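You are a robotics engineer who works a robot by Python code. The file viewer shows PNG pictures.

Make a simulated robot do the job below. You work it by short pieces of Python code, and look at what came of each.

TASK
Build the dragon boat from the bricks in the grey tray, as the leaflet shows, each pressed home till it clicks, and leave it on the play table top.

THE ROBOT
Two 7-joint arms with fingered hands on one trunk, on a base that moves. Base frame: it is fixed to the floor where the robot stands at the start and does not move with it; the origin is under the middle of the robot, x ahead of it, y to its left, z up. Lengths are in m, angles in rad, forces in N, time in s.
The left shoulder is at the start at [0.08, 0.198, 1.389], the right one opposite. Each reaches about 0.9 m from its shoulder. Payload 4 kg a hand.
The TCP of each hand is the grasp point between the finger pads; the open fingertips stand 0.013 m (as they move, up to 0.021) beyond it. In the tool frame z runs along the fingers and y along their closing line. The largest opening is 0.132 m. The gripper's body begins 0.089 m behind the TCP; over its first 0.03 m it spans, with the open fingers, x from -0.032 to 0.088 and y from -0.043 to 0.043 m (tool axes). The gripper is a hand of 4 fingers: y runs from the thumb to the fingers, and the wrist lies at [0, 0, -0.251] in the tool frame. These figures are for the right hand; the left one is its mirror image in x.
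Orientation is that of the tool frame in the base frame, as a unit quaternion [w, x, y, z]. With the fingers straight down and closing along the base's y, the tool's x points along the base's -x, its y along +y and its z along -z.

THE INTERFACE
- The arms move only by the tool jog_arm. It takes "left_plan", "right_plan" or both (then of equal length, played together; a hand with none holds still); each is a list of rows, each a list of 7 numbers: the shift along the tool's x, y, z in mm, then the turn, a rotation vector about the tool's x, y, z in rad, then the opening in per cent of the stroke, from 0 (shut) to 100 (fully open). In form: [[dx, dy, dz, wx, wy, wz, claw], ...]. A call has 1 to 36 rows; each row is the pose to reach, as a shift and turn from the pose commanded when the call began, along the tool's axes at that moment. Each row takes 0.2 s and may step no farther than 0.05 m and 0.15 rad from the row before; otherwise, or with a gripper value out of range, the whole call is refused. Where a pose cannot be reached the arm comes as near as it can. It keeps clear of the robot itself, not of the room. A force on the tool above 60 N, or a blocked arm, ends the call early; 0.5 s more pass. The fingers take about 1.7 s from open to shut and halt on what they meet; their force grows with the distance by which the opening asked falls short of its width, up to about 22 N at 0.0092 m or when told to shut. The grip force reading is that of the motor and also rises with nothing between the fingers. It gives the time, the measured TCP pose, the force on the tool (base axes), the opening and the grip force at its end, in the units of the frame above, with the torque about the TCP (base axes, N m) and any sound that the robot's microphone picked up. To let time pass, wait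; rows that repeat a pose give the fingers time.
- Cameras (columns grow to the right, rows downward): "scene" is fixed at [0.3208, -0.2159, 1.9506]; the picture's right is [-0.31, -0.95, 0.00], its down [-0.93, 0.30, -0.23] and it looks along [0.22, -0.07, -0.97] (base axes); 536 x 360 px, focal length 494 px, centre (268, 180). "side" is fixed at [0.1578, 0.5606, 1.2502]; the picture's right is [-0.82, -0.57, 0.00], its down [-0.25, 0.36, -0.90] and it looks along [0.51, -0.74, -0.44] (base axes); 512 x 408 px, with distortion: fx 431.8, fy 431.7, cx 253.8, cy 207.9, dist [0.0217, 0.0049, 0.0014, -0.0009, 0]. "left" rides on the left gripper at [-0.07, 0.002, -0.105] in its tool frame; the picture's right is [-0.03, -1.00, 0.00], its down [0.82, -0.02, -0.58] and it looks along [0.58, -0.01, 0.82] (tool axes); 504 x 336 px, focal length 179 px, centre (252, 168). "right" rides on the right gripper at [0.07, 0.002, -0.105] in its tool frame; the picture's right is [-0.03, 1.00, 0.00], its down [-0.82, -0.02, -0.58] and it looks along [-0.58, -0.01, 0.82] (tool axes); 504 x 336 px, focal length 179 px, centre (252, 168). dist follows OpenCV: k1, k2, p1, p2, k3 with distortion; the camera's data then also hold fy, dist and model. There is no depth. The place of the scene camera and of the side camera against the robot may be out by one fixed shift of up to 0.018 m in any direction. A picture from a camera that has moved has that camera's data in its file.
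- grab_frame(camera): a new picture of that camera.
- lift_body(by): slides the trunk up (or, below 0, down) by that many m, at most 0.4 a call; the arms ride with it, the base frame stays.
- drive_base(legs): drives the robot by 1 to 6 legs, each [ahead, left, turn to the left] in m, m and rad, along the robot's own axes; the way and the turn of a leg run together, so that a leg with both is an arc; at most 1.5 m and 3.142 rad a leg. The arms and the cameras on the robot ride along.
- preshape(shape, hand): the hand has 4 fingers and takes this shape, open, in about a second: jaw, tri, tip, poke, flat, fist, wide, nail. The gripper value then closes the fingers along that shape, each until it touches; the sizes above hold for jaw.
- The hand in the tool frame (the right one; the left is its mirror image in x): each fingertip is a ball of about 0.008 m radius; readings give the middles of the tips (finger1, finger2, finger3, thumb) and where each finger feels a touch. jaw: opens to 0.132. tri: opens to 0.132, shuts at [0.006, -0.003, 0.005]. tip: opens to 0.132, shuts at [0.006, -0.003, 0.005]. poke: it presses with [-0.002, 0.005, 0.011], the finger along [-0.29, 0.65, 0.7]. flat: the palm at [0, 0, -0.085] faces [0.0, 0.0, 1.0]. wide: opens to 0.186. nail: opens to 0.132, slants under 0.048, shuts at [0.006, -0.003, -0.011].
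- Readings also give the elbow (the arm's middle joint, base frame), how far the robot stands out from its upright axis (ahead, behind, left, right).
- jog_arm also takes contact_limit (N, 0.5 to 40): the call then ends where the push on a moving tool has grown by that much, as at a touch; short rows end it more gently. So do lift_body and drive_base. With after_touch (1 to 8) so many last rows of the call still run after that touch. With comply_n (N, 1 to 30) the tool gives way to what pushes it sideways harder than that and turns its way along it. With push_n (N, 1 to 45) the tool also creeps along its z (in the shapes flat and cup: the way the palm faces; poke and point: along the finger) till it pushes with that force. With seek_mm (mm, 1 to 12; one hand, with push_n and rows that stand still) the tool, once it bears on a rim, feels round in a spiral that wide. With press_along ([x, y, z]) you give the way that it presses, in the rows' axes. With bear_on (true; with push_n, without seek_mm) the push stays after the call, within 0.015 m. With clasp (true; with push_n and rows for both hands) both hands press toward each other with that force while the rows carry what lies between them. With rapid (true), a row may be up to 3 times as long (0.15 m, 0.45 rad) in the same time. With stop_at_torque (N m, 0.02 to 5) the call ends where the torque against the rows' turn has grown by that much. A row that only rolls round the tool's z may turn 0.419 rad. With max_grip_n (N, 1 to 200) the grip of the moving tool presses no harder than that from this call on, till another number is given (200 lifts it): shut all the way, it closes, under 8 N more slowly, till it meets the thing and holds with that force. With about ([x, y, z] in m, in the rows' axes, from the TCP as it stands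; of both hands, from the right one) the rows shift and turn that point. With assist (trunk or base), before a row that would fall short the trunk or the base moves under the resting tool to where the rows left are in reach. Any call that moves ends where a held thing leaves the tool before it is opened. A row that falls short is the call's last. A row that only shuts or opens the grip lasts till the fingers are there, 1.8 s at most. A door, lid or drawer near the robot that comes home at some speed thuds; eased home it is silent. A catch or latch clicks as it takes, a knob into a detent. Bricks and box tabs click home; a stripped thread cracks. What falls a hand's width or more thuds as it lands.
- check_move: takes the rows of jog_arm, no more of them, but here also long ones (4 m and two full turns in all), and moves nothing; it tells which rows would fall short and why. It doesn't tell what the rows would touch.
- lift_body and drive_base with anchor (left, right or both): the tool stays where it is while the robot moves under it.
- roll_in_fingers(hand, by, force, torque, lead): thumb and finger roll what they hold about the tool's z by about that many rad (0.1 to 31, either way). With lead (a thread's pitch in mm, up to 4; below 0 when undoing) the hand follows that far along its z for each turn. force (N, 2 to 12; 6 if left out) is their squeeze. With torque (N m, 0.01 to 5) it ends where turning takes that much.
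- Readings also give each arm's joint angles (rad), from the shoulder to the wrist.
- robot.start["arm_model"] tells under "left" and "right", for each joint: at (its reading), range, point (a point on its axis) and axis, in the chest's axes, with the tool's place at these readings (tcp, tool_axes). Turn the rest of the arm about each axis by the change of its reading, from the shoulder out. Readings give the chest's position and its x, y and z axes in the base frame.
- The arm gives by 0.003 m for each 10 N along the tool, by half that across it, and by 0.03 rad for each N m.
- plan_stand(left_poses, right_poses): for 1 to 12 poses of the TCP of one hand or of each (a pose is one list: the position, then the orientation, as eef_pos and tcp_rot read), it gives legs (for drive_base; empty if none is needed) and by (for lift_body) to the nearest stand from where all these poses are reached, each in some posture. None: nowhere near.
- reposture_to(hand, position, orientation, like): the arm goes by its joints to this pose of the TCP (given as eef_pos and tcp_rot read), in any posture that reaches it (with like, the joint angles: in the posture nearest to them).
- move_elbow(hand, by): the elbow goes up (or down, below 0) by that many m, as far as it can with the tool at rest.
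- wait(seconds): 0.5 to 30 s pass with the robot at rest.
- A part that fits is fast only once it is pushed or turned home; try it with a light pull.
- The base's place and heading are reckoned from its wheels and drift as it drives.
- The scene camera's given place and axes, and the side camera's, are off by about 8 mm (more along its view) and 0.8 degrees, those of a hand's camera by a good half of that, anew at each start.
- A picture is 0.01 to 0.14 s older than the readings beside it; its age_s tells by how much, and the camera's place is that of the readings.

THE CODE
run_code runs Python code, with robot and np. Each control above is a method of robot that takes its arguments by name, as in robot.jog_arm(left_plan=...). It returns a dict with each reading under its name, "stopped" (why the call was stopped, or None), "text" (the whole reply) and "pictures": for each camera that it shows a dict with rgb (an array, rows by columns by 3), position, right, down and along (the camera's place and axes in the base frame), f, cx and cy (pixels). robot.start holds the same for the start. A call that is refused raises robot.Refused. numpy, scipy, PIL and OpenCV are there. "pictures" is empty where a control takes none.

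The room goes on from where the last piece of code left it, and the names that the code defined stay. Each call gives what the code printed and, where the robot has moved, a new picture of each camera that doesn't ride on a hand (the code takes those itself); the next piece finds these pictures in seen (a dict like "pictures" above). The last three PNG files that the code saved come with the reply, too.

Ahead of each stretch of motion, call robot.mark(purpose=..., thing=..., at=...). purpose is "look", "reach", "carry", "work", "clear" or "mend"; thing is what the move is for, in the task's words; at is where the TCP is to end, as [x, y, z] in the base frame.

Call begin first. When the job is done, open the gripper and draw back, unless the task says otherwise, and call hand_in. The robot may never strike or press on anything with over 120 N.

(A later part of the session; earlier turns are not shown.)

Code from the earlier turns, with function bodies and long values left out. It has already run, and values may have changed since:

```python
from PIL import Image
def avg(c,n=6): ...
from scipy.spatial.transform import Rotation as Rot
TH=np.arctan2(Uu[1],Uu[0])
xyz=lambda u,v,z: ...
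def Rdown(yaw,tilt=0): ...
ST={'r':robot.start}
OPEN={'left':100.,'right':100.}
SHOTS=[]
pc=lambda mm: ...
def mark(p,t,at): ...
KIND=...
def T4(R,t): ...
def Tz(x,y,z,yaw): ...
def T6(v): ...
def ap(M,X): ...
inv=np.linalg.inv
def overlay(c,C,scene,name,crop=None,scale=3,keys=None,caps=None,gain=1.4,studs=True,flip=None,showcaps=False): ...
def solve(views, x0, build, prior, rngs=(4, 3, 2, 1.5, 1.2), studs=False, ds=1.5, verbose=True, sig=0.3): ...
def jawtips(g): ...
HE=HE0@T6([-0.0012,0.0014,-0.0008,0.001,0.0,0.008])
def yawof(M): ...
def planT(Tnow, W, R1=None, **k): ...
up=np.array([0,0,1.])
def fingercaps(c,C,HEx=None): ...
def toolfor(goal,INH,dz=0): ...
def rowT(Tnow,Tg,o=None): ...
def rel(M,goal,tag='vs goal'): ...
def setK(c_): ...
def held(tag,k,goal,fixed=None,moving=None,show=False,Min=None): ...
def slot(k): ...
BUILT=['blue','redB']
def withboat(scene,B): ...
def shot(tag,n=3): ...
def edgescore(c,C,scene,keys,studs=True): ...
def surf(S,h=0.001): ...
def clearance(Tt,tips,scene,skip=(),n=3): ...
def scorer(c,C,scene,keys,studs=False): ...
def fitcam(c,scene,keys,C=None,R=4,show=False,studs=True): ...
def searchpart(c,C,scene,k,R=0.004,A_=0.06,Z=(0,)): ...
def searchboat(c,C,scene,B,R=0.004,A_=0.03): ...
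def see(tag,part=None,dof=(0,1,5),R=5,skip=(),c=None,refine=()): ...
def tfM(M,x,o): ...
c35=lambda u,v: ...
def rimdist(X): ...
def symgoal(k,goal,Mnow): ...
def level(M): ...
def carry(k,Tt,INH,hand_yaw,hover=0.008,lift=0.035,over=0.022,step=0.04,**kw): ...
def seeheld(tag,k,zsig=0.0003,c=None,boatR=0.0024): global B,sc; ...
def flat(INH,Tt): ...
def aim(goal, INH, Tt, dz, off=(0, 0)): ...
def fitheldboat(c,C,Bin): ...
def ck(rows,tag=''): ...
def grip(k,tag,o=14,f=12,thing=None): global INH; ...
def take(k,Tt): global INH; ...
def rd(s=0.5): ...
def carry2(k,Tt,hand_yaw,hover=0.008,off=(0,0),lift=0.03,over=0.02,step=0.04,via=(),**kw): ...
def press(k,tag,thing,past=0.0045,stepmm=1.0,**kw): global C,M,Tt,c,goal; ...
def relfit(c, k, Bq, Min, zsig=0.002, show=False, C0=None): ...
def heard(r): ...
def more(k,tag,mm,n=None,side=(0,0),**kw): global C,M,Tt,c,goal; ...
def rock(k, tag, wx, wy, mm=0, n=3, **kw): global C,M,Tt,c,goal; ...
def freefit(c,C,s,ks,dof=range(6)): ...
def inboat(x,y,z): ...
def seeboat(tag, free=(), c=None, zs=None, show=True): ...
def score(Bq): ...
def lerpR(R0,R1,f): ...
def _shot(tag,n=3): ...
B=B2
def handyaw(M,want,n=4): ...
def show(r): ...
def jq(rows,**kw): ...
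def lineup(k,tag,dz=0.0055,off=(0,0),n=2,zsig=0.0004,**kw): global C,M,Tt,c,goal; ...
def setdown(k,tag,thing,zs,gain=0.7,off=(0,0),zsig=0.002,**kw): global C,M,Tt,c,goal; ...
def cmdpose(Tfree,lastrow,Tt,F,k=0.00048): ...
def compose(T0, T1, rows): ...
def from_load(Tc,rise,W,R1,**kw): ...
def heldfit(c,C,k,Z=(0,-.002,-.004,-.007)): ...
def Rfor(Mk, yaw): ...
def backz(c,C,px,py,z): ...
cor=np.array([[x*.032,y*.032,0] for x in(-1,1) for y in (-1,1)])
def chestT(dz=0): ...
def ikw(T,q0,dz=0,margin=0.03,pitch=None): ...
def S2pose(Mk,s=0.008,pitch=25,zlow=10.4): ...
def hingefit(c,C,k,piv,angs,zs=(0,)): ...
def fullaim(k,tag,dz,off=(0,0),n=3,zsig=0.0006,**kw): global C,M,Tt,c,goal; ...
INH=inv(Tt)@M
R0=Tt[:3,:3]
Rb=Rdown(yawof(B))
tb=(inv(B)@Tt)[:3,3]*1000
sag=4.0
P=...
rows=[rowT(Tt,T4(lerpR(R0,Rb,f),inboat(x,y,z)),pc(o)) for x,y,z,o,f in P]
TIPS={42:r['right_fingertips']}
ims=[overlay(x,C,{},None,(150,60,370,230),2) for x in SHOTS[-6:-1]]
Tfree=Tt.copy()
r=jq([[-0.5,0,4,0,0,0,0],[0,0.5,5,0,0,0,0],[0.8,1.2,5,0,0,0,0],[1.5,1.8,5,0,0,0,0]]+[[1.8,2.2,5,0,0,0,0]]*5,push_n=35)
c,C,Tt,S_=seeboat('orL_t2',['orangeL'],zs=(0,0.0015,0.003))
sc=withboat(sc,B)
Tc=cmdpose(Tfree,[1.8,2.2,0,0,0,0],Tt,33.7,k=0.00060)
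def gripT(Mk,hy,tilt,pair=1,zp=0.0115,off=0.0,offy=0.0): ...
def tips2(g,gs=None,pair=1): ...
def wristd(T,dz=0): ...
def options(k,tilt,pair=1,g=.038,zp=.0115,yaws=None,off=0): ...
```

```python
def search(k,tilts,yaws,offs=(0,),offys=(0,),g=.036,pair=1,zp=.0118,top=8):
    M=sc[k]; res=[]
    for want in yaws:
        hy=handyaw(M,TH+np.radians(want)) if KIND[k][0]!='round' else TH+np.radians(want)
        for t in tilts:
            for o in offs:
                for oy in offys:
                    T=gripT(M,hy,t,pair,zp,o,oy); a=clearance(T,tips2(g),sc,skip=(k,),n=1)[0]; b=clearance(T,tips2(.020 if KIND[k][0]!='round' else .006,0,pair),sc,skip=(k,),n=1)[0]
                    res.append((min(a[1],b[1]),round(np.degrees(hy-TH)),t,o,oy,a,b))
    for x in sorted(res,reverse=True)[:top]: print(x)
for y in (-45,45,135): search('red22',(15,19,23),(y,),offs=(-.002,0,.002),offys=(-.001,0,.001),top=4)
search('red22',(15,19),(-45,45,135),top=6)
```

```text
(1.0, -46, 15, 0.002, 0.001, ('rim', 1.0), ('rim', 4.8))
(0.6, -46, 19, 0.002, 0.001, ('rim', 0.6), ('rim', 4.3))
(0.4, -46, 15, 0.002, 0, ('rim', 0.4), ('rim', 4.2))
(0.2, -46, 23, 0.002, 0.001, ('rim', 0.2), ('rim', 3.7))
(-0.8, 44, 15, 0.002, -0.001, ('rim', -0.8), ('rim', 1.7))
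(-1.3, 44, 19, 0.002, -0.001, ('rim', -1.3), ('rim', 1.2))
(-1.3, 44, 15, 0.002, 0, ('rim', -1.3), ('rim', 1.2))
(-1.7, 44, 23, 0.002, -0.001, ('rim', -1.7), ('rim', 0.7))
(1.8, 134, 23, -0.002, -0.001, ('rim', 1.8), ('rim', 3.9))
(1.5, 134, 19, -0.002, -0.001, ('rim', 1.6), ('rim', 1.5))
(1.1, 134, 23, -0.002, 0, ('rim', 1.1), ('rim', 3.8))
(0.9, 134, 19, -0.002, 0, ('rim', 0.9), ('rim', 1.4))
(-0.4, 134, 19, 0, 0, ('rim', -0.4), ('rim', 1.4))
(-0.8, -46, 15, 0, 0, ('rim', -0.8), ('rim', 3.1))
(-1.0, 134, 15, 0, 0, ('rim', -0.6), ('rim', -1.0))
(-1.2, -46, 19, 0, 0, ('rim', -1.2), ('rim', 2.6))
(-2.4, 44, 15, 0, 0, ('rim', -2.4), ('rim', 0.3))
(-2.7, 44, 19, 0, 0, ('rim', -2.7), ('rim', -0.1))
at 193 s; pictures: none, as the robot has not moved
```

```python
def rowsT(T0,rows): return [T0@T4(Rot.from_rotvec(w[3:6]).as_matrix(),np.array(w[:3])/1000) for w in rows]
def audit(T0,rows,g=None,skip=(),held=None):
    Ts=rowsT(T0,rows); cl=[clearance(T,jawtips(w[6]*.00132 if g is None else g),sc,skip=skip,n=1)[0] for T,w in zip(Ts,rows)]
    print(len(rows),'rows; min wrist dist %.3f'%min(wristd(T) for T in Ts),'clear',[x[1] if x[1]<25 else '-' for x in cl],min(cl,key=lambda x:x[1])); ck(rows)
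M=sc['red22']; hy=handyaw(M,TH+np.radians(-45)); Tg=gripT(M,hy,15,1,.0118,.001); X=Tg[:3,3]+up*0.028; p=Tc[:3,3]
rows=from_load(Tc,0.026,[[p[0],p[1],0.830],xyz(0.725,-0.04,0.826),[X[0],X[1],0.828],X],Tg[:3,:3],op=pc(37),rwin=(0.4,0.95),owin=(0.1,0.7),rad=0.04,step=0.046)
audit(Tc,rows)
mark('reach','red 2x2 brick',Tg[:3,3])
r=jq(rows)
c,C,Tt=see('r22_h','red22',refine=('redplate',))
overlay(c,C,sc,'a.png',crop=(100,40,420,320),scale=3,caps=fingercaps(c,C))
```

```text
20 rows; min wrist dist 0.380 clear [-8.3, 4.7, 11.1, 17.5, 20.6, '-', '-', '-', '-', 24.5, 23.7, 24.4, 24.3, '-', '-', '-', '-', 22.9, 18.3, 13.5] ('orangeL', -8.3)
 every row is in reach
gap 0.0384 grip 0.0 F [1.0, 0.3, -0.2] z 49.3 None []
  tips [[0.0178, 0.026, 0.0051], [-0.0179, 0.0259, 0.0042], [-0.0181, -0.0259, 0.0047], [0.0187, -0.0275, 0.0052]]
  touch None
pts 661 med|e| 0.154 inl 0.89
redplate moved [ 0.35 -0.02  0.  ] [0.   0.   0.12]
red22 moved [-0.   -0.34  0.  ] [0.   0.   0.33]
tool uv [0.5568 0.2349] over floor 49.8 z [ 0.1348 -0.2172 -0.9668] dev [ 0.8 -1.6  0.2]
  in tool [28.28  0.34 43.98] yaw 179.91
at 198 s; pictures: scene, side, a.png
```

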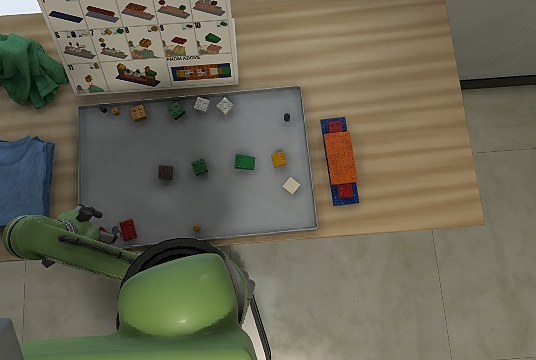

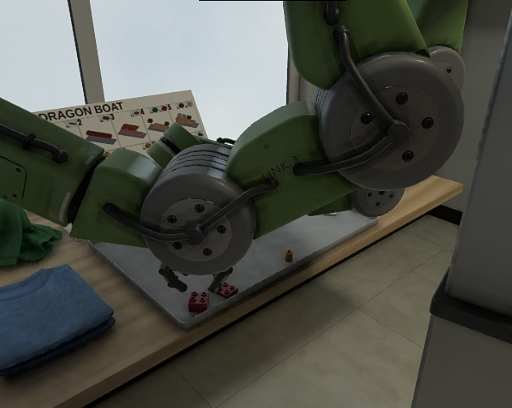

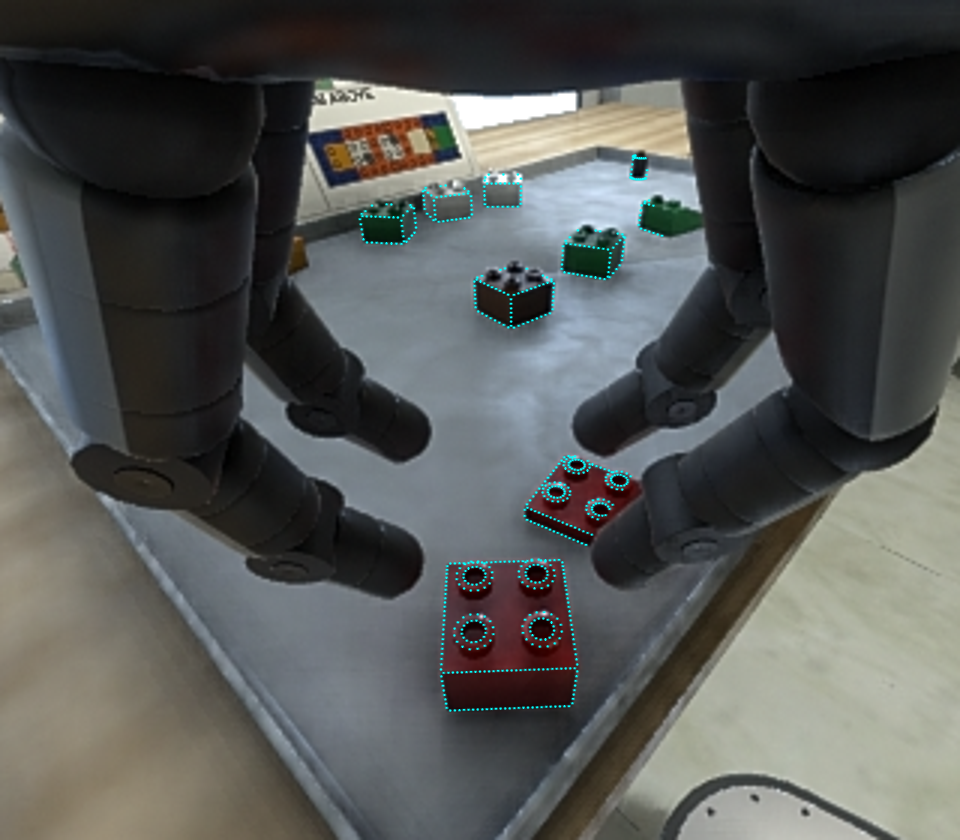

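```python
def descend(Tg,fs=(.25,.55,.8,.93,1),o=None,lim=3):
    r1=np.array(rowT(Tt,Tg,o)); return jq([list(r1[:6]*f)+[r1[6]] for f in fs],contact_limit=lim)
def pinch(k,tag,o=10,f=12,pair=1):
    global c,C,Tt
    r=jq([[0,0,0,0,0,0,pc(o)]]*2,max_grip_n=f)
    c,C,Tt=see(tag,k,dof=range(6)); print('pivot in part',np.round(ap(inv(sc[k])@Tt,[.018*pair,0,.005])*1000,1)); return r
M=sc['red22']; hy=handyaw(M,TH+np.radians(-45)); Tg=gripT(M,hy,15,1,.0118,.001,.0005)
r=descend(Tg)
if not r['stopped']: r=pinch('red22','r22_g')
else: c,C,Tt=see('r22_d','red22')
overlay(c,C,sc,'a.png',crop=(150,80,370,260),scale=4,caps=fingercaps(c,C))
```

```text
gap 0.0384 grip 0.1 F [0.8, -0.2, 0.3] z 21.2 None []
  tips [[0.0178, 0.026, 0.0051], [-0.0179, 0.0259, 0.0042], [-0.0181, -0.0259, 0.0047], [0.0187, -0.0275, 0.0052]]
  touch None
gap 0.0245 grip 11.8 F [0.2, 0.8, 0.3] z 21.3 None []
  tips [[0.0178, 0.0204, 0.0049], [-0.0174, 0.0066, 0.0002], [-0.0177, -0.007, -0.0004], [0.0191, -0.0213, 0.005]]
  touch [[0.018, 0.0158, 0.0052], None, None, [0.0189, -0.0148, 0.0044]]
pts 532 med|e| 0.153 inl 0.92
red22 moved [0.   0.81 0.51] [0.29 0.36 0.  ]
tool uv [0.5581 0.2345] over floor 21.5 z [ 0.1349 -0.2185 -0.9665] dev [ 0.9 -1.1 -0.6]
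  in tool [22.11  0.54 15.8 ] yaw 179.91
pivot in part [ 1.1 -0.5 11.5]
at 201 s; pictures: scene, side, a.png
```

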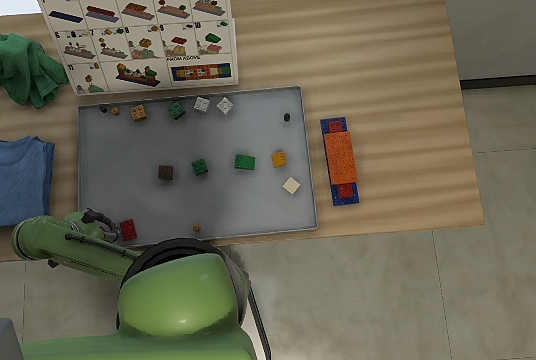

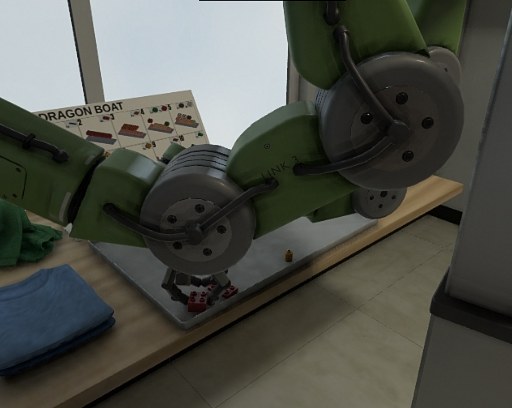

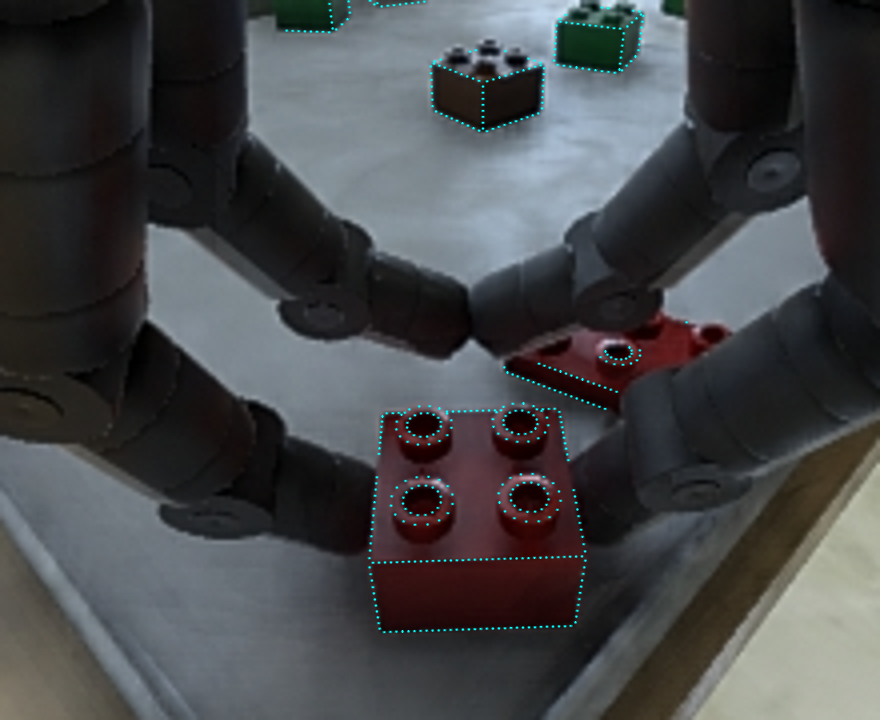

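```python
take('red22',Tt)
def carry3(k,Tt,hover=0.009,off=(0,0),top=None,via=(),step=0.044,rwin=(0.12,0.85),hand_yaw=None,rad=0.03):
    hand_yaw=yawof(B) if hand_yaw is None else hand_yaw
    Rn=Tt[:3,:3]; hy0=np.arctan2(-Rn[1,0],-Rn[0,0]); Mq=Tz(0,0,0,hand_yaw-hy0)@Tt@INH
    goal=symgoal(k,B@slot(k),Mq); Tg=toolfor(goal,INH,hover); X=Tg[:3,3]+off[0]*B[:3,0]+off[1]*B[:3,1]; p=Tt[:3,3]
    top=max(p[2]+0.035,X[2]+0.016) if top is None else top
    W=[[p[0],p[1],min(top,p[2]+0.045)]]+[[w[0],w[1],w[2] if w[2]>0 else top] for w in via]+[[X[0],X[1],top],X]
    rows=planT(Tt,W,Tg[:3,:3],rwin=rwin,rad=rad,step=step); print('top %.3f'%top,'hand yaw %.1f'%np.degrees(np.arctan2(-Tg[1,0],-Tg[0,0])-TH))
    # lowest gap under the part's bottom, against everything near it
    gaps=[]
    for T in rowsT(Tt,rows):
        Mh=T@INH; g=[(Mh[2,3]-(m[2,3]+(0.0192 if KIND[j][0] in('brick','round','slope') else 0.0064)+0.00435)) for j,m in sc.items() if (np.abs(ap(inv(m),Mh[:3,3])[:2])<np.array(KIND[j][1:])*0.008+max(KIND[k][1:])*0.0095).all()]
        gaps.append(round(min(g)*1000) if g else '-')
    print('under',gaps)
    return rows,Tg[:3,3]-up*hover
rows,X=carry3('red22',Tt,hover=0.011,off=(-0.003,0),via=[xyz(0.745,-0.02,0)],rad=0.035)
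audit(Tt,rows,g=0.022)
```

```text
INH [22.24  0.54 16.3 ]
top 0.835 hand yaw 0.4
under ['-', '-', '-', 35, 35, '-', '-', 24, 25, 25, '-', 26, 26, 26, 38, 38, '-', 16, 14, 6, 0]
21 rows; min wrist dist 0.364 clear [6.7, 16.8, '-', '-', '-', '-', '-', '-', '-', '-', '-', '-', '-', '-', '-', '-', 23.6, 20.7, 22.3, 16.4, 11.4] ('rim', 6.7)
 every row is in reach
at 201 s; pictures: scene, side
```

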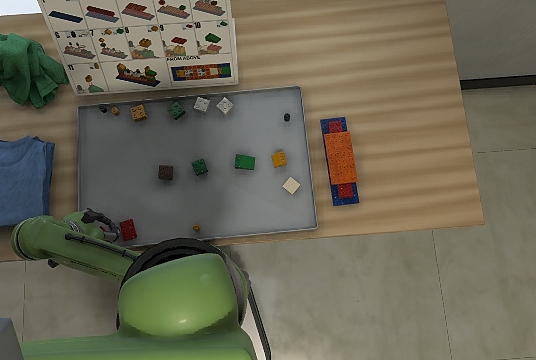

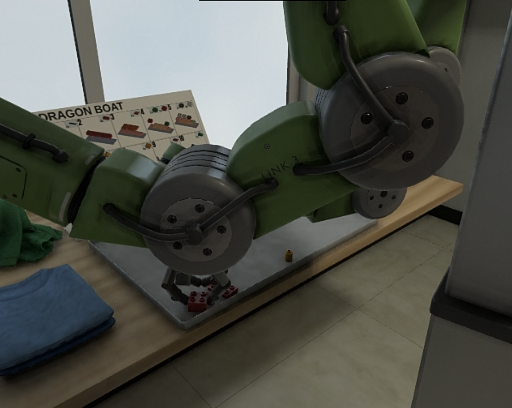

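```python
mark('carry','red 2x2 brick',X)
r=jq(rows)
c=shot('r22_c'); C,Tt,M,goal=relfit(c,'red22',B,INH,zsig=0.0004)
overlay(c,C,{**sc,'red22':M},'a.png',crop=(150,60,370,290),scale=4,caps=fingercaps(c,C))
```

```text
gap 0.0243 grip 12.1 F [1.1, -0.1, 0.1] z 57.2 None []
  tips [[0.0178, 0.0204, 0.0049], [-0.0174, 0.0066, 0.0002], [-0.0177, -0.007, -0.0004], [0.0181, -0.0201, 0.0044]]
  touch [[0.0181, 0.015, 0.0049], None, None, [0.019, -0.0146, 0.005]]
r22_c tool in boat [-65.7   -1.19  60.67] dev [ 1.1 -1.  -0.7] {'blue': (338, 0.15), 'redC': (79, 0.15), 'redA': (13, 0.13), 'orangeR': (149, 0.25), 'orangeL': (26, 0.29), 'red22': (261, 0.18)}
   slip [0.12 0.08 0.46] [0.06 0.28 0.02]
   vs goal [-2.94 -0.53 14.11] [-0.14  0.44 -0.37]
at 207 s; pictures: scene, side, a.png
```

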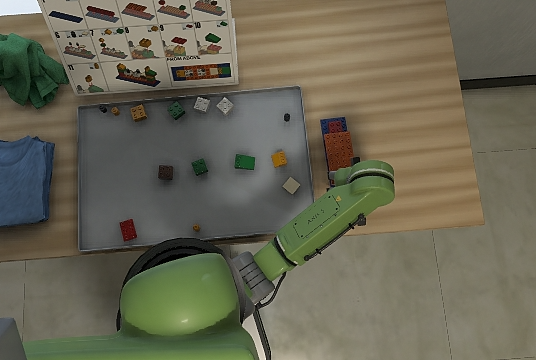

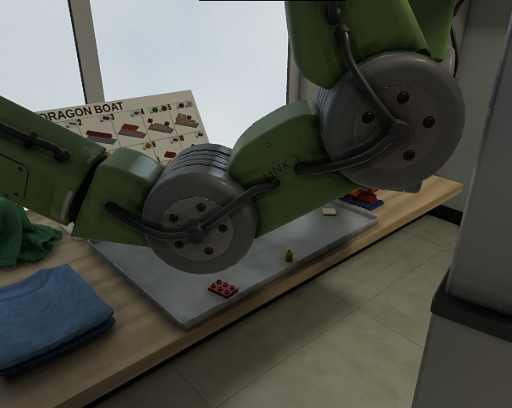

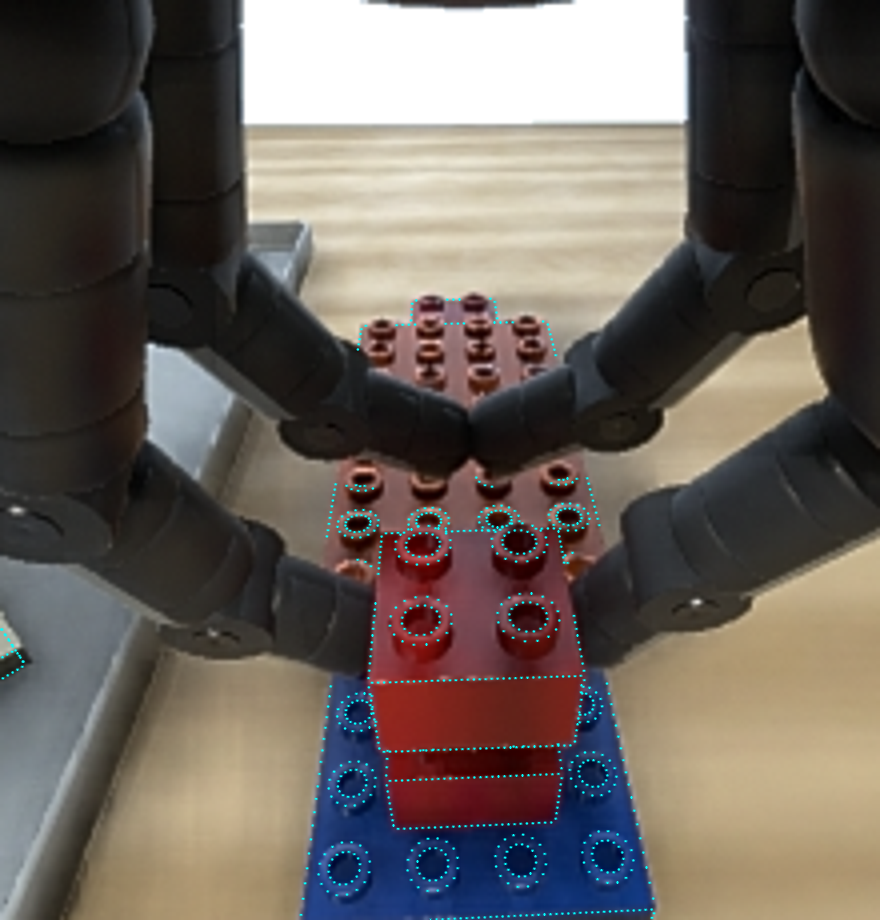

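```python
lineup('red22','r22_l',dz=0.0068,off=(-0.0002,0),n=3)
```

```text
move [-1.027  0.778  7.354 -0.002 -0.    -0.007]
gap 0.0243 grip 12.4 F [-0.6, 0.1, -0.4] z 50.7 None []
  tips [[0.0178, 0.0204, 0.0049], [-0.0174, 0.0066, 0.0002], [-0.0177, -0.007, -0.0004], [0.0181, -0.0201, 0.0044]]
  touch [[0.018, 0.0163, 0.0049], None, None, [0.0189, -0.0147, 0.0055]]
r22_l tool in boat [-63.25   0.07  54.21] dev [ 1.8 -1.4  0.5] {'blue': (353, 0.13), 'redC': (76, 0.19), 'redA': (13, 0.12), 'orangeR': (156, 0.24), 'orangeL': (48, 0.19), 'red22': (258, 0.16)}
   slip [0.07 0.03 0.53] [ 0.03  0.27 -0.16]
   vs goal [-0.58  0.56  7.76] [-0.12  0.52 -0.06]
   INH vs goal [-0.66  0.52  7.22] [-0.14  0.25  0.1 ]
at 208 s; pictures: scene, side
```

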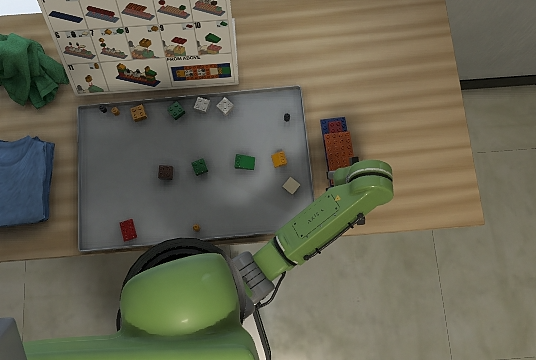

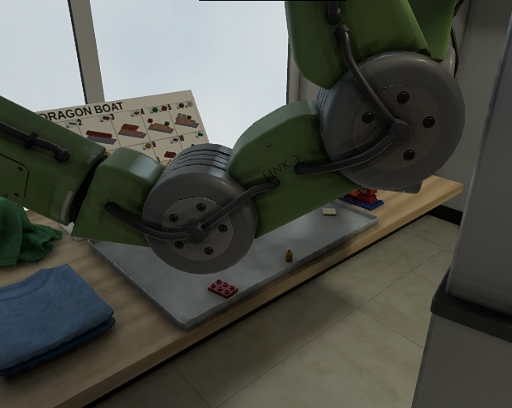

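```python
r=setdown('red22','r22_p','red 2x2 brick',(6.2,5.2,4.2,3,1.5,0,-1.5),gain=0.9)
```

```text
gap 0.0243 grip 12.0 F [0.2, 1.2, 7.4] z 43.8 None []
  tips [[0.0178, 0.0204, 0.0049], [-0.0174, 0.0066, 0.0002], [-0.0177, -0.007, -0.0004], [0.0181, -0.0201, 0.0044]]
  touch [[0.0182, 0.0157, 0.0045], None, None, [0.019, -0.0151, 0.0057]]
r22_p tool in boat [-62.84  -0.76  48.76] dev [ 0.5 -1.   1. ] {'blue': (348, 0.14), 'redC': (77, 0.14), 'redA': (14, 0.14), 'orangeR': (132, 0.22), 'orangeL': (80, 0.29), 'red22': (268, 0.17)}
   slip [-0.18  0.21  1.76] [ 0.08  0.25 -0.19]
   vs goal [-0.39 -0.14  3.51] [-0.14  0.42  0.02]
at 209 s; pictures: scene, side
```

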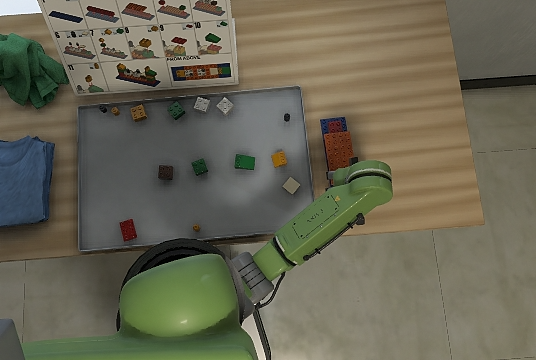

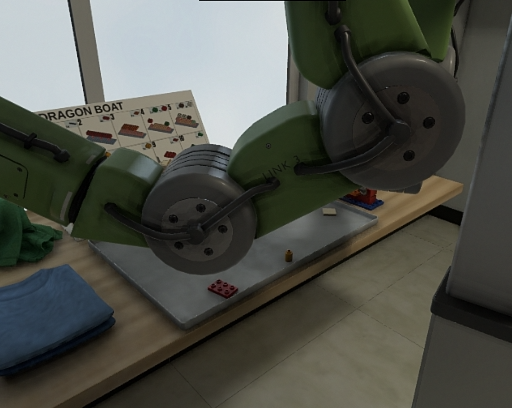

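```python
def more(k,tag,mm,n=None,side=(0,0),**kw):
    global c,C,Tt,M,goal
    n=n or int(np.ceil(abs(mm)/1.5)); d=Tt[:3,:3].T@(-up*mm+side[0]*B[:3,0]+side[1]*B[:3,1])
    r=jq([list(d*f)+[0,0,0,OPEN['right']] for f in np.linspace(0,1,n+1)[1:]],**kw)
    c=shot(tag); C,Tt,M,goal=relfit(c,k,B,INH); return r
r=more('red22','r22_p2',8,side=(0,1.0))
```

```text
gap 0.0248 grip 12.4 F [0.1, 0.7, 13.9] z 41.0 None ['heard: click']
  tips [[0.0178, 0.0213, 0.0041], [-0.0174, 0.0066, 0.0002], [-0.0177, -0.007, -0.0004], [0.0183, -0.02, 0.0054]]
  touch [[0.0184, 0.017, 0.0047], None, None, [0.0181, -0.0154, 0.0043]]
r22_p2 tool in boat [-62.94  -0.69  44.73] dev [ 0.9 -1.4  0.6] {'blue': (337, 0.13), 'redC': (54, 0.19), 'redA': (14, 0.15), 'orangeR': (130, 0.21), 'orangeL': (121, 0.27), 'red22': (244, 0.17)}
   slip [-0.05  0.27  2.73] [0.15 0.02 0.02]
   vs goal [-0.41 -0.09  0.49] [-0.41  0.33  0.1 ]
at 211 s; pictures: scene, side
```

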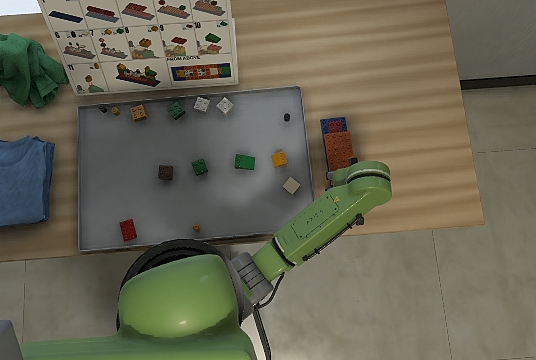

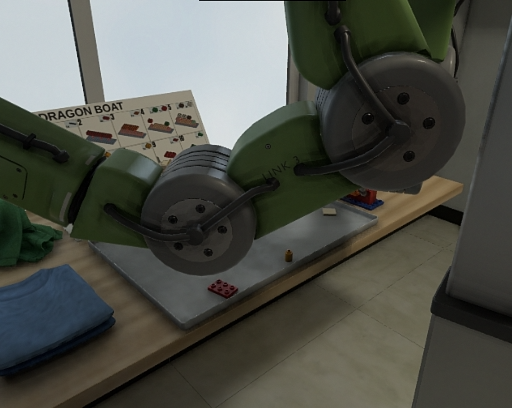

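```python
BUILT.append('red22'); sc=withboat(sc,B)
TC=T4(np.eye(3),-up*0.0072+B[:3,1]*0.0012)@Tt
_jq=jq
def jq(rows,**kw):
    global TC
    r=_jq(rows,**kw)
    if not r['stopped'] and 'push_n' not in kw: TC=rowsT(TC,rows[-1:])[0]
    return r
def leave(Tnow,W,R1,op,o_rel=38,unload=0.0008,rise=0.006,**kw):
    # take the load off, open in place, then go on; rows from the commanded pose TC
    T1=Tz(0,0,unload,0)@Tnow; keep=OPEN['right']; T2=Tz(0,0,rise,0)@T1
    rows=[rowT(TC,T1,keep),rowT(TC,T1,pc(o_rel))]; OPEN['right']=pc(o_rel)
    try: rows+=compose(TC,T1,planT(T1,W,R1,op=op,**kw))
    finally: OPEN['right']=keep
    return rows
options('green2',0,yaws=(17,-73))
M=sc['green2']; hy=handyaw(M,TH+np.radians(17)); Tg=gripT(M,hy,0,1,.012); X=Tg[:3,3]+up*0.028; p=Tt[:3,3]
rows=leave(Tt,[[p[0],p[1],0.848],xyz(0.69,-0.17,0.838),[X[0],X[1],0.826],X],Tg[:3,:3],pc(38),rwin=(0.12,0.8),rad=0.025,step=0.042)
audit(TC,rows)
```

```text
green2 yaw 17 open [('brown', 13.3), ('gslope', 44.2)] shut [('brown', 23.7)] wrist 0.446 [ 0.06 -0.13  0.31  1.66  2.28  2.33  0.56] 0.000
green2 yaw -73 open [('gslope', 32.8), ('brown', 52.2)] shut [('gslope', 32.6)] wrist 0.435 [ 0.12 -0.11  0.19  1.78  2.25  2.37  2.05] 0.000
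15 rows; min wrist dist 0.392 clear [-8.7, -0.1, 2.0, 13.6, 19.1, '-', '-', '-', '-', '-', '-', '-', '-', 20.2, 14.2] ('red22', -8.7)
 every row is in reach
at 211 s; pictures: scene, side
```

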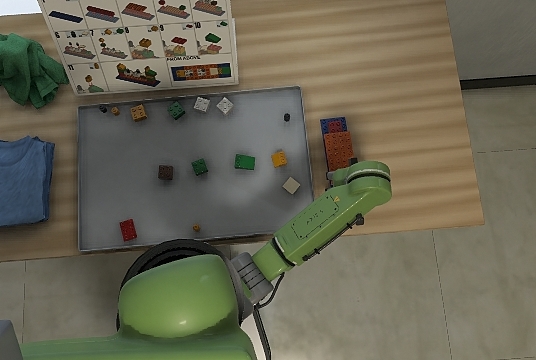

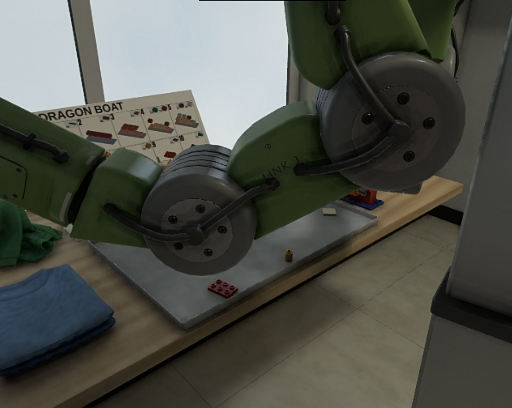

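```python
rows=leave(Tt,[[p[0],p[1],0.848],xyz(0.69,-0.17,0.838),[X[0],X[1],0.826],X],Tg[:3,:3],pc(38),unload=0.002,rwin=(0.12,0.8),rad=0.025,step=0.042)
mark('clear','red 2x2 brick',p+up*0.03); r=jq(rows[:2])
rows=compose(TC,Tz(0,0,0.002,0)@Tt,planT(Tz(0,0,0.002,0)@Tt,[[p[0],p[1],0.848],xyz(0.69,-0.17,0.838),[X[0],X[1],0.826],X],Tg[:3,:3],op=pc(38),rwin=(0.12,0.8),rad=0.025,step=0.042))
mark('reach','green 2x2 brick',Tg[:3,3]); r=jq(rows)
c,C,Tt=see('g2_h','green2'); TC=Tt.copy()
overlay(c,C,sc,'a.png',crop=(100,40,420,320),scale=3,caps=fingercaps(c,C))
```

```text
gap 0.0382 grip 0.1 F [-0.4, -0.1, -0.8] z 43.1 None []
  tips [[0.0181, 0.0266, 0.0052], [-0.018, 0.0263, 0.0048], [-0.018, -0.0263, 0.0049], [0.0171, -0.0271, 0.0054]]
  touch None
gap 0.0386 grip 0.1 F [-0.1, -0.7, -0.3] z 48.0 None []
  tips [[0.0181, 0.0266, 0.0052], [-0.0184, 0.0266, 0.005], [-0.0174, -0.0269, 0.0055], [0.0171, -0.0271, 0.0054]]
  touch None
pts 777 med|e| 0.161 inl 0.88
green2 moved [-0.18 -0.04  0.  ] [ 0.  0. -0.]
tool uv [0.7076 0.0097] over floor 47.3 z [ 0.0084  0.0054 -1.    ] dev [ 0.5  0.5 -1. ]
  in tool [18.91 -1.72 47.17] yaw -89.82
at 215 s; pictures: scene, side, a.png
```

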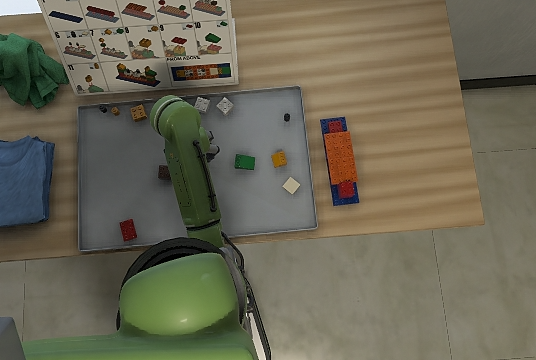

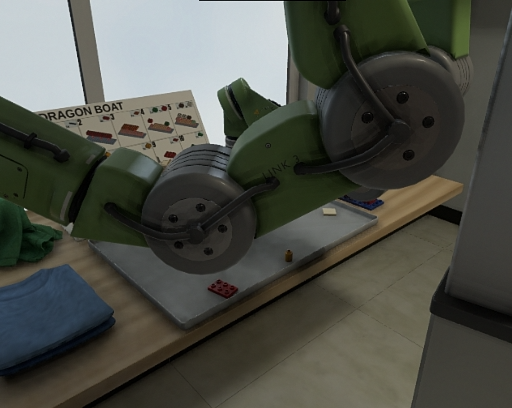

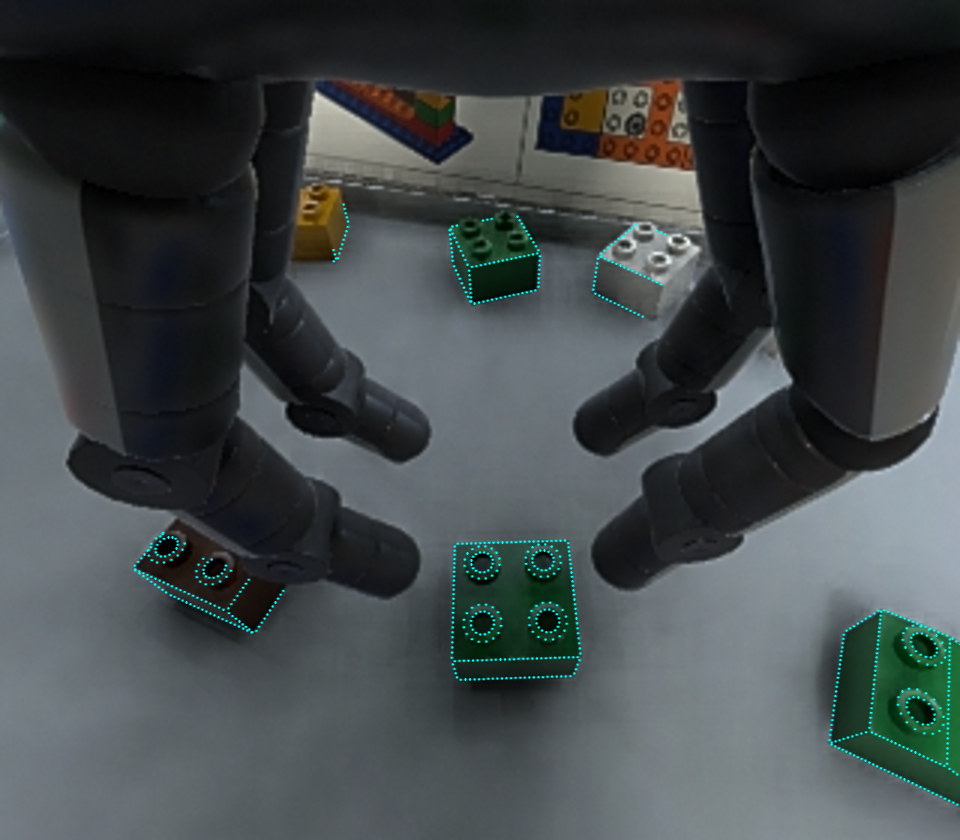

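```python
def topcol(c,C,k):
    setK(c); P_=ap(sc[k],np.array([[x,y,.0192] for x,y in ((0,0),(.0135,0),(-.0135,0),(0,.0135),(0,-.0135))])); q=ap(inv(C),P_); px=q[:,:2]/q[:,2:]*c['f']+[c['cx'],c['cy']]
    if (q[:,2]<0.02).any() or (px<3).any() or (px>[500,332]).any(): return None
    return np.round(np.median([c['rgb'][int(round(y)),int(round(x))] for x,y in px],0))
for s_ in SHOTS:
    if 'C' in s_ and s_['tag'] in ('g2_h','r22_h','redA_h','redA_d','orL_h','orL_m2'):
        print(s_['tag'],{k:topcol(s_,s_['C'],k) for k in ('green1','green2')})
setK(c)
print([x['tag'] for x in SHOTS][:60])
a=avg('scene',6) if False else None
rs=[robot.grab_frame(camera='scene')['pictures']['scene']['rgb'].astype(float) for i in range(6)]; im=np.mean(rs,0)
Image.fromarray(np.clip(im[0:130,50:300]*1.3,0,255).astype(np.uint8)).resize((1250,650),Image.LANCZOS).save('a.png')
```

```text
redA_h {'green1': array([23., 54., 35.]), 'green2': array([27., 28., 28.])}
redA_d {'green1': array([29., 29., 30.]), 'green2': array([22., 23., 24.])}
orL_h {'green1': array([30., 28., 28.]), 'green2': array([15., 14., 14.])}
orL_m2 {'green1': array([28., 42., 27.]), 'green2': array([29., 56., 39.])}
r22_h {'green1': array([46., 57., 50.]), 'green2': array([63., 80., 83.])}
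g2_h {'green1': array([27., 55., 36.]), 'green2': array([19., 40., 29.])}
['start', 'pre-drive', 'look1', 'look2', 'hover blue', 'low blue', 'touch blue', 'touch blue2', 'grip blue', 'grip blue 2', 'retry', 'retry down', 'retry shut', 'retry lift', 'try3', 'try3 shut', 'at redB', 'grip redB', 'hover redB', 'pre redB', 'press redB', 'shift redB', 'seek redB', 'regrip', 'lift boat', 'after drop', 'probe', 'probe', 'over redC', 'at redC', 'grip redC', 'grip redC 2', 'hover redC', 'pre redC', 'press redC', 'press redC 2', 'lift boat 2', 'set boat', 'set boat', 'rel1', 'redA_h', 'redA_d', 'redA_g', 'redA_g2', 'redA_g3', 'redA_g4', 'redA_c', 'redA_l', 'redA_p', 'redA_p2', 'redA_p3', 'redA_p4', 'redA_p5', 'redA_p6', 'redA_p7', 'redA_u', 'redA_t', 'redA_s', 'redA_o', 'redA_t2']
at 215 s; pictures: a.png
```

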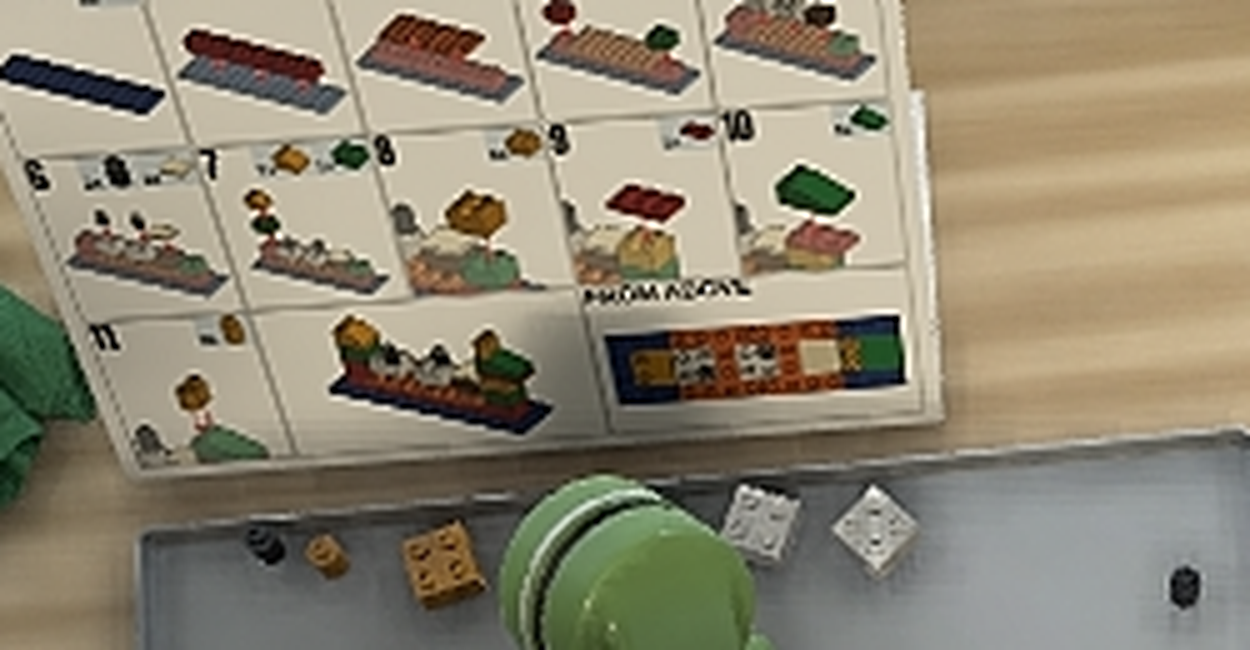

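```python
M=sc['green2']; hy=handyaw(M,TH+np.radians(17)); Tg=gripT(M,hy,0,1,.0125,0,0.0003)
r=descend(Tg)
assert not r['stopped']
r=pinch('green2','g2_g')
take('green2',Tt)
rows,X=carry3('green2',Tt,hover=0.010,off=(0.003,0),step=0.04)
audit(Tt,rows,g=0.022)
```

```text
gap 0.0386 grip 0.0 F [-0.4, 0.2, 0.8] z 17.1 None []
  tips [[0.0181, 0.0266, 0.0052], [-0.0184, 0.0266, 0.005], [-0.0174, -0.0269, 0.0055], [0.0171, -0.0271, 0.0054]]
  touch None
gap 0.0231 grip 11.9 F [-0.4, -0.8, 0.3] z 17.2 None []
  tips [[0.0179, 0.0219, 0.0046], [-0.0184, 0.0062, -0.0007], [-0.0184, -0.0059, -0.0006], [0.0179, -0.0201, 0.0052]]
  touch [[0.0181, 0.0162, 0.0055], None, None, [0.0183, -0.0157, 0.005]]
pts 722 med|e| 0.170 inl 0.87
green2 moved [-0.54 -0.01  0.62] [ 0.34  0.01 -0.29]
tool uv [0.7072 0.0077] over floor 17.0 z [ 0.0039  0.0002 -1.    ] dev [ 0.6 -0.5 -0.5]
  in tool [17.58  0.85 16.29] yaw -89.40
pivot in part [ 0.9 -0.4 11.3]
INH [17.58  0.85 16.9 ]
top 0.830 hand yaw 1.0
under ['-', '-', '-', '-', 22, 23, '-', '-', '-', '-', 15, 7, -1]
13 rows; min wrist dist 0.419 clear [21.0, '-', '-', '-', '-', '-', '-', '-', '-', 21.9, 24.4, 17.7, 10.2] ('redA', 10.2)
 every row is in reach
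at 218 s; pictures: scene, side
```

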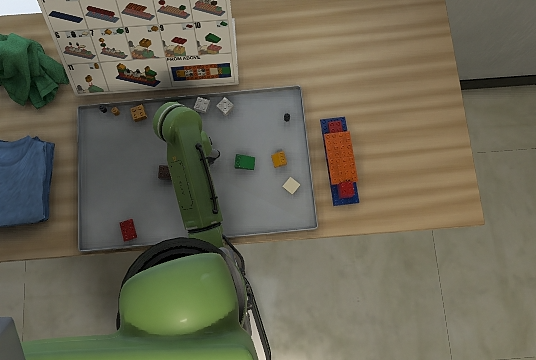

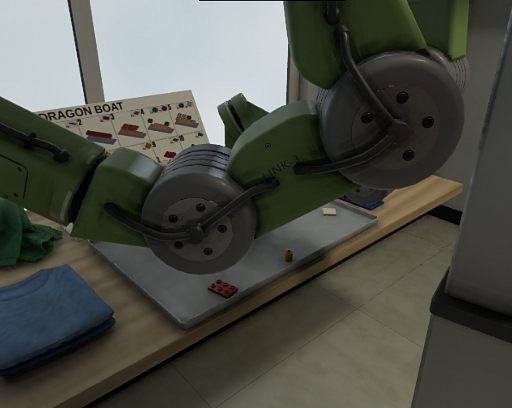

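```python
mark('carry','green 2x2 brick',X)
r=jq(rows)
c=shot('g2_c'); C,Tt,M,goal=relfit(c,'green2',B,INH,zsig=0.0004)
overlay(c,C,{**sc,'green2':M},'a.png',crop=(150,60,370,290),scale=4,caps=fingercaps(c,C))
d=(inv(goal)@M)[:3,3]*1000
if abs(d[2]-10)<5 and np.hypot(*d[:2])<7: lineup('green2','g2_l',dz=0.0068,n=2)
```

```text
gap 0.0232 grip 12.7 F [-0.1, 0.5, 0.7] z 49.0 None []
  tips [[0.0179, 0.0219, 0.0046], [-0.0184, 0.0062, -0.0007], [-0.0184, -0.0059, -0.0006], [0.0179, -0.0201, 0.0052]]
  touch [[0.0179, 0.0174, 0.0055], None, None, [0.0183, -0.0149, 0.0046]]
g2_c tool in boat [97.32 -3.03 53.75] dev [ 0.2 -1.8  0.7] {'blue': (74, 0.19), 'redA': (3, 0.05), 'orangeL': (567, 0.14), 'green2': (246, 0.6)}
   slip [-0.01 -1.51 -0.53] [-1.03 -0.01  0.43]
   vs goal [ 2.1  -1.84 10.8 ] [-1.48  0.07 -0.29]
move [-0.353  2.34   4.516  0.     0.    -0.013]
gap 0.0232 grip 11.8 F [0.2, -0.2, 2.0] z 45.3 None []
  tips [[0.0179, 0.0219, 0.0046], [-0.0184, 0.0062, -0.0007], [-0.0184, -0.0059, -0.0006], [0.0179, -0.0201, 0.0052]]
  touch [[0.0177, 0.0177, 0.0058], None, None, [0.018, -0.0155, 0.0047]]
g2_l tool in boat [97.85 -0.64 50.17] dev [-1.3 -0.9  1.1] {'blue': (80, 0.18), 'orangeL': (571, 0.13), 'green2': (248, 0.47)}
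   slip [-0.07 -1.1  -0.6 ] [-0.53  0.04  0.28]
   vs goal [-0.02 -0.94  7.17] [-1.05 -0.04  0.42]
   INH vs goal [0.04 0.17 7.76] [-0.52 -0.08  0.14]
at 222 s; pictures: scene, side, a.png
```

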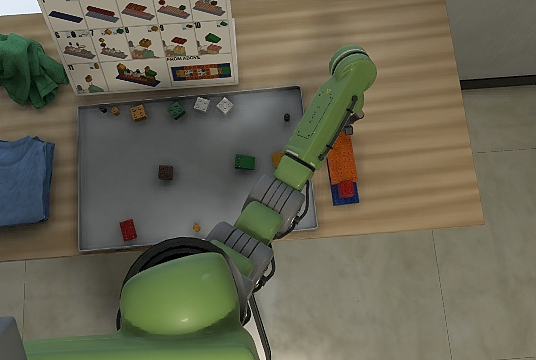

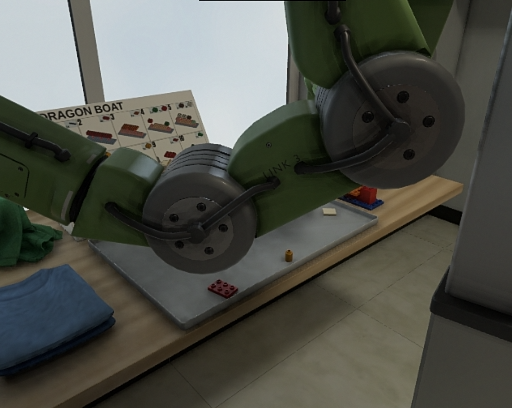

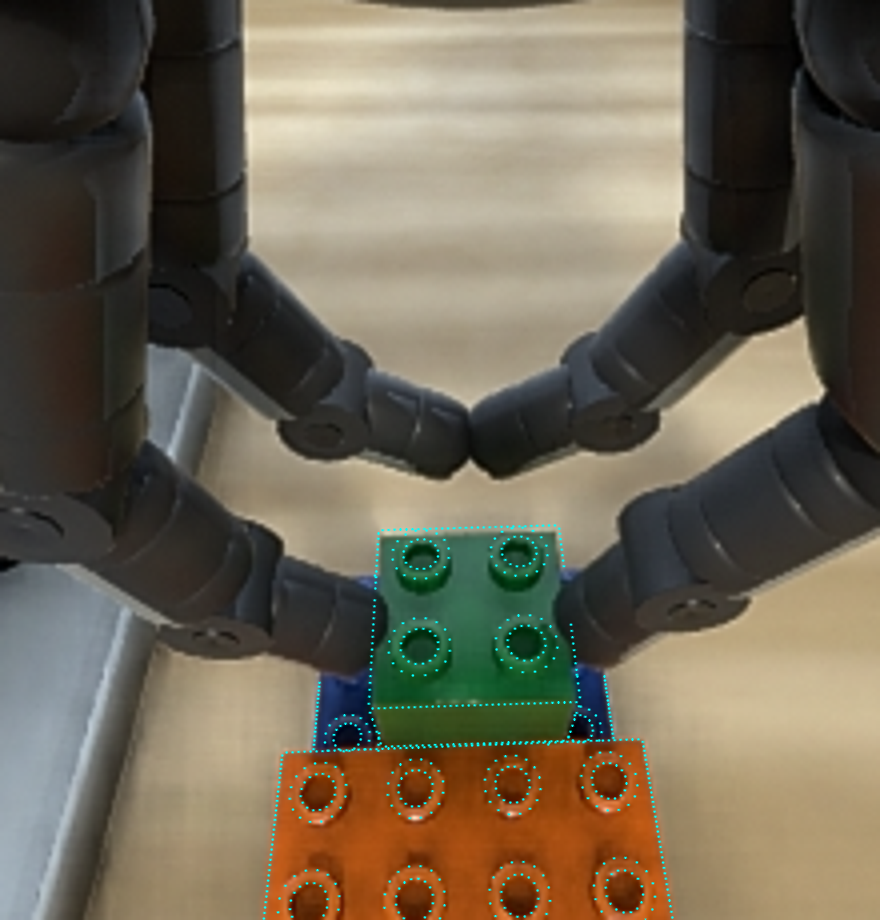

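```python
def hingefit(c,C,k,piv,angs,rz=0.003,show=True):
    Tt=C@inv(HE); M0=Tt@INH; s={**sc,k:M0}; Pv=Tt@Tz(*piv,0); res=[]
    for a in angs:
        Ma=Pv@T6([0,0,0,0,a,0])@inv(Pv)@M0; f=scorer(c,C,{**sc,k:Ma},[k],studs=True); best=(-1,Ma)
        for dx in np.arange(-.002,.0021,.001):
            for dz in np.arange(-rz,rz+.0001,.001):
                for dy in (-.0007,0,.0007):
                    M2=Pv@Tz(dx,dy,dz,0)@inv(Pv)@Ma; v=f(Ma@inv(M2)@C)
                    if v>best[0]: best=(v,M2)
        res.append((best[0],a,best[1]))
    res.sort(key=lambda x:-x[0]); out=[]
    for v,a,M1 in res[:3]:
        def build(x): return [C],[{**sc,k:M1@T6(x)}]
        x,sg,info=solve([(c,[k])],np.zeros(6),build,lambda x:x/np.array([.003]*3+[.05]*3),rngs=(2.5,2,1.5,1.2,1.2),studs=True,verbose=False)
        n,e=list(info.values())[0]; out.append((e,n,M1@T6(x)))
        if show: print('start %.1f score %.2f -> pts %d err %.2f'%(np.degrees(a),v,n,e)); rel(inv(Tt)@out[-1][2],INH,'    slip')
    return min(out,key=lambda x:x[0])[2]
M=hingefit(c,C,'green2',(.018,0,.005),np.arange(-.24,.25,.04)); rel(M,goal)
print(np.round(ap(inv(B)@M,cor*0.495)*1000,1))
overlay(c,C,{**sc,'green2':M},'a.png',crop=(210,90,300,180),scale=10,caps=fingercaps(c,C))
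```

```text
start 2.3 score 3.36 -> pts 251 err 0.15
    slip [-0.08 -0.33 -4.03] [-1.86  0.06  0.04]
start 0.0 score 3.35 -> pts 251 err 0.14
    slip [-0.08 -0.3  -4.06] [-1.8   0.06  0.03]
start 4.6 score 3.29 -> pts 251 err 0.14
    slip [-0.08 -0.34 -4.04] [-1.92  0.06  0.03]
vs goal [-0.03 -0.21  3.72] [-2.44 -0.03  0.17]
[[ 63.9  15.8  30. ]
 [ 95.6  15.9  28.6]
 [ 64.  -15.9  30. ]
 [ 95.7 -15.8  28.7]]
at 222 s; pictures: a.png
```

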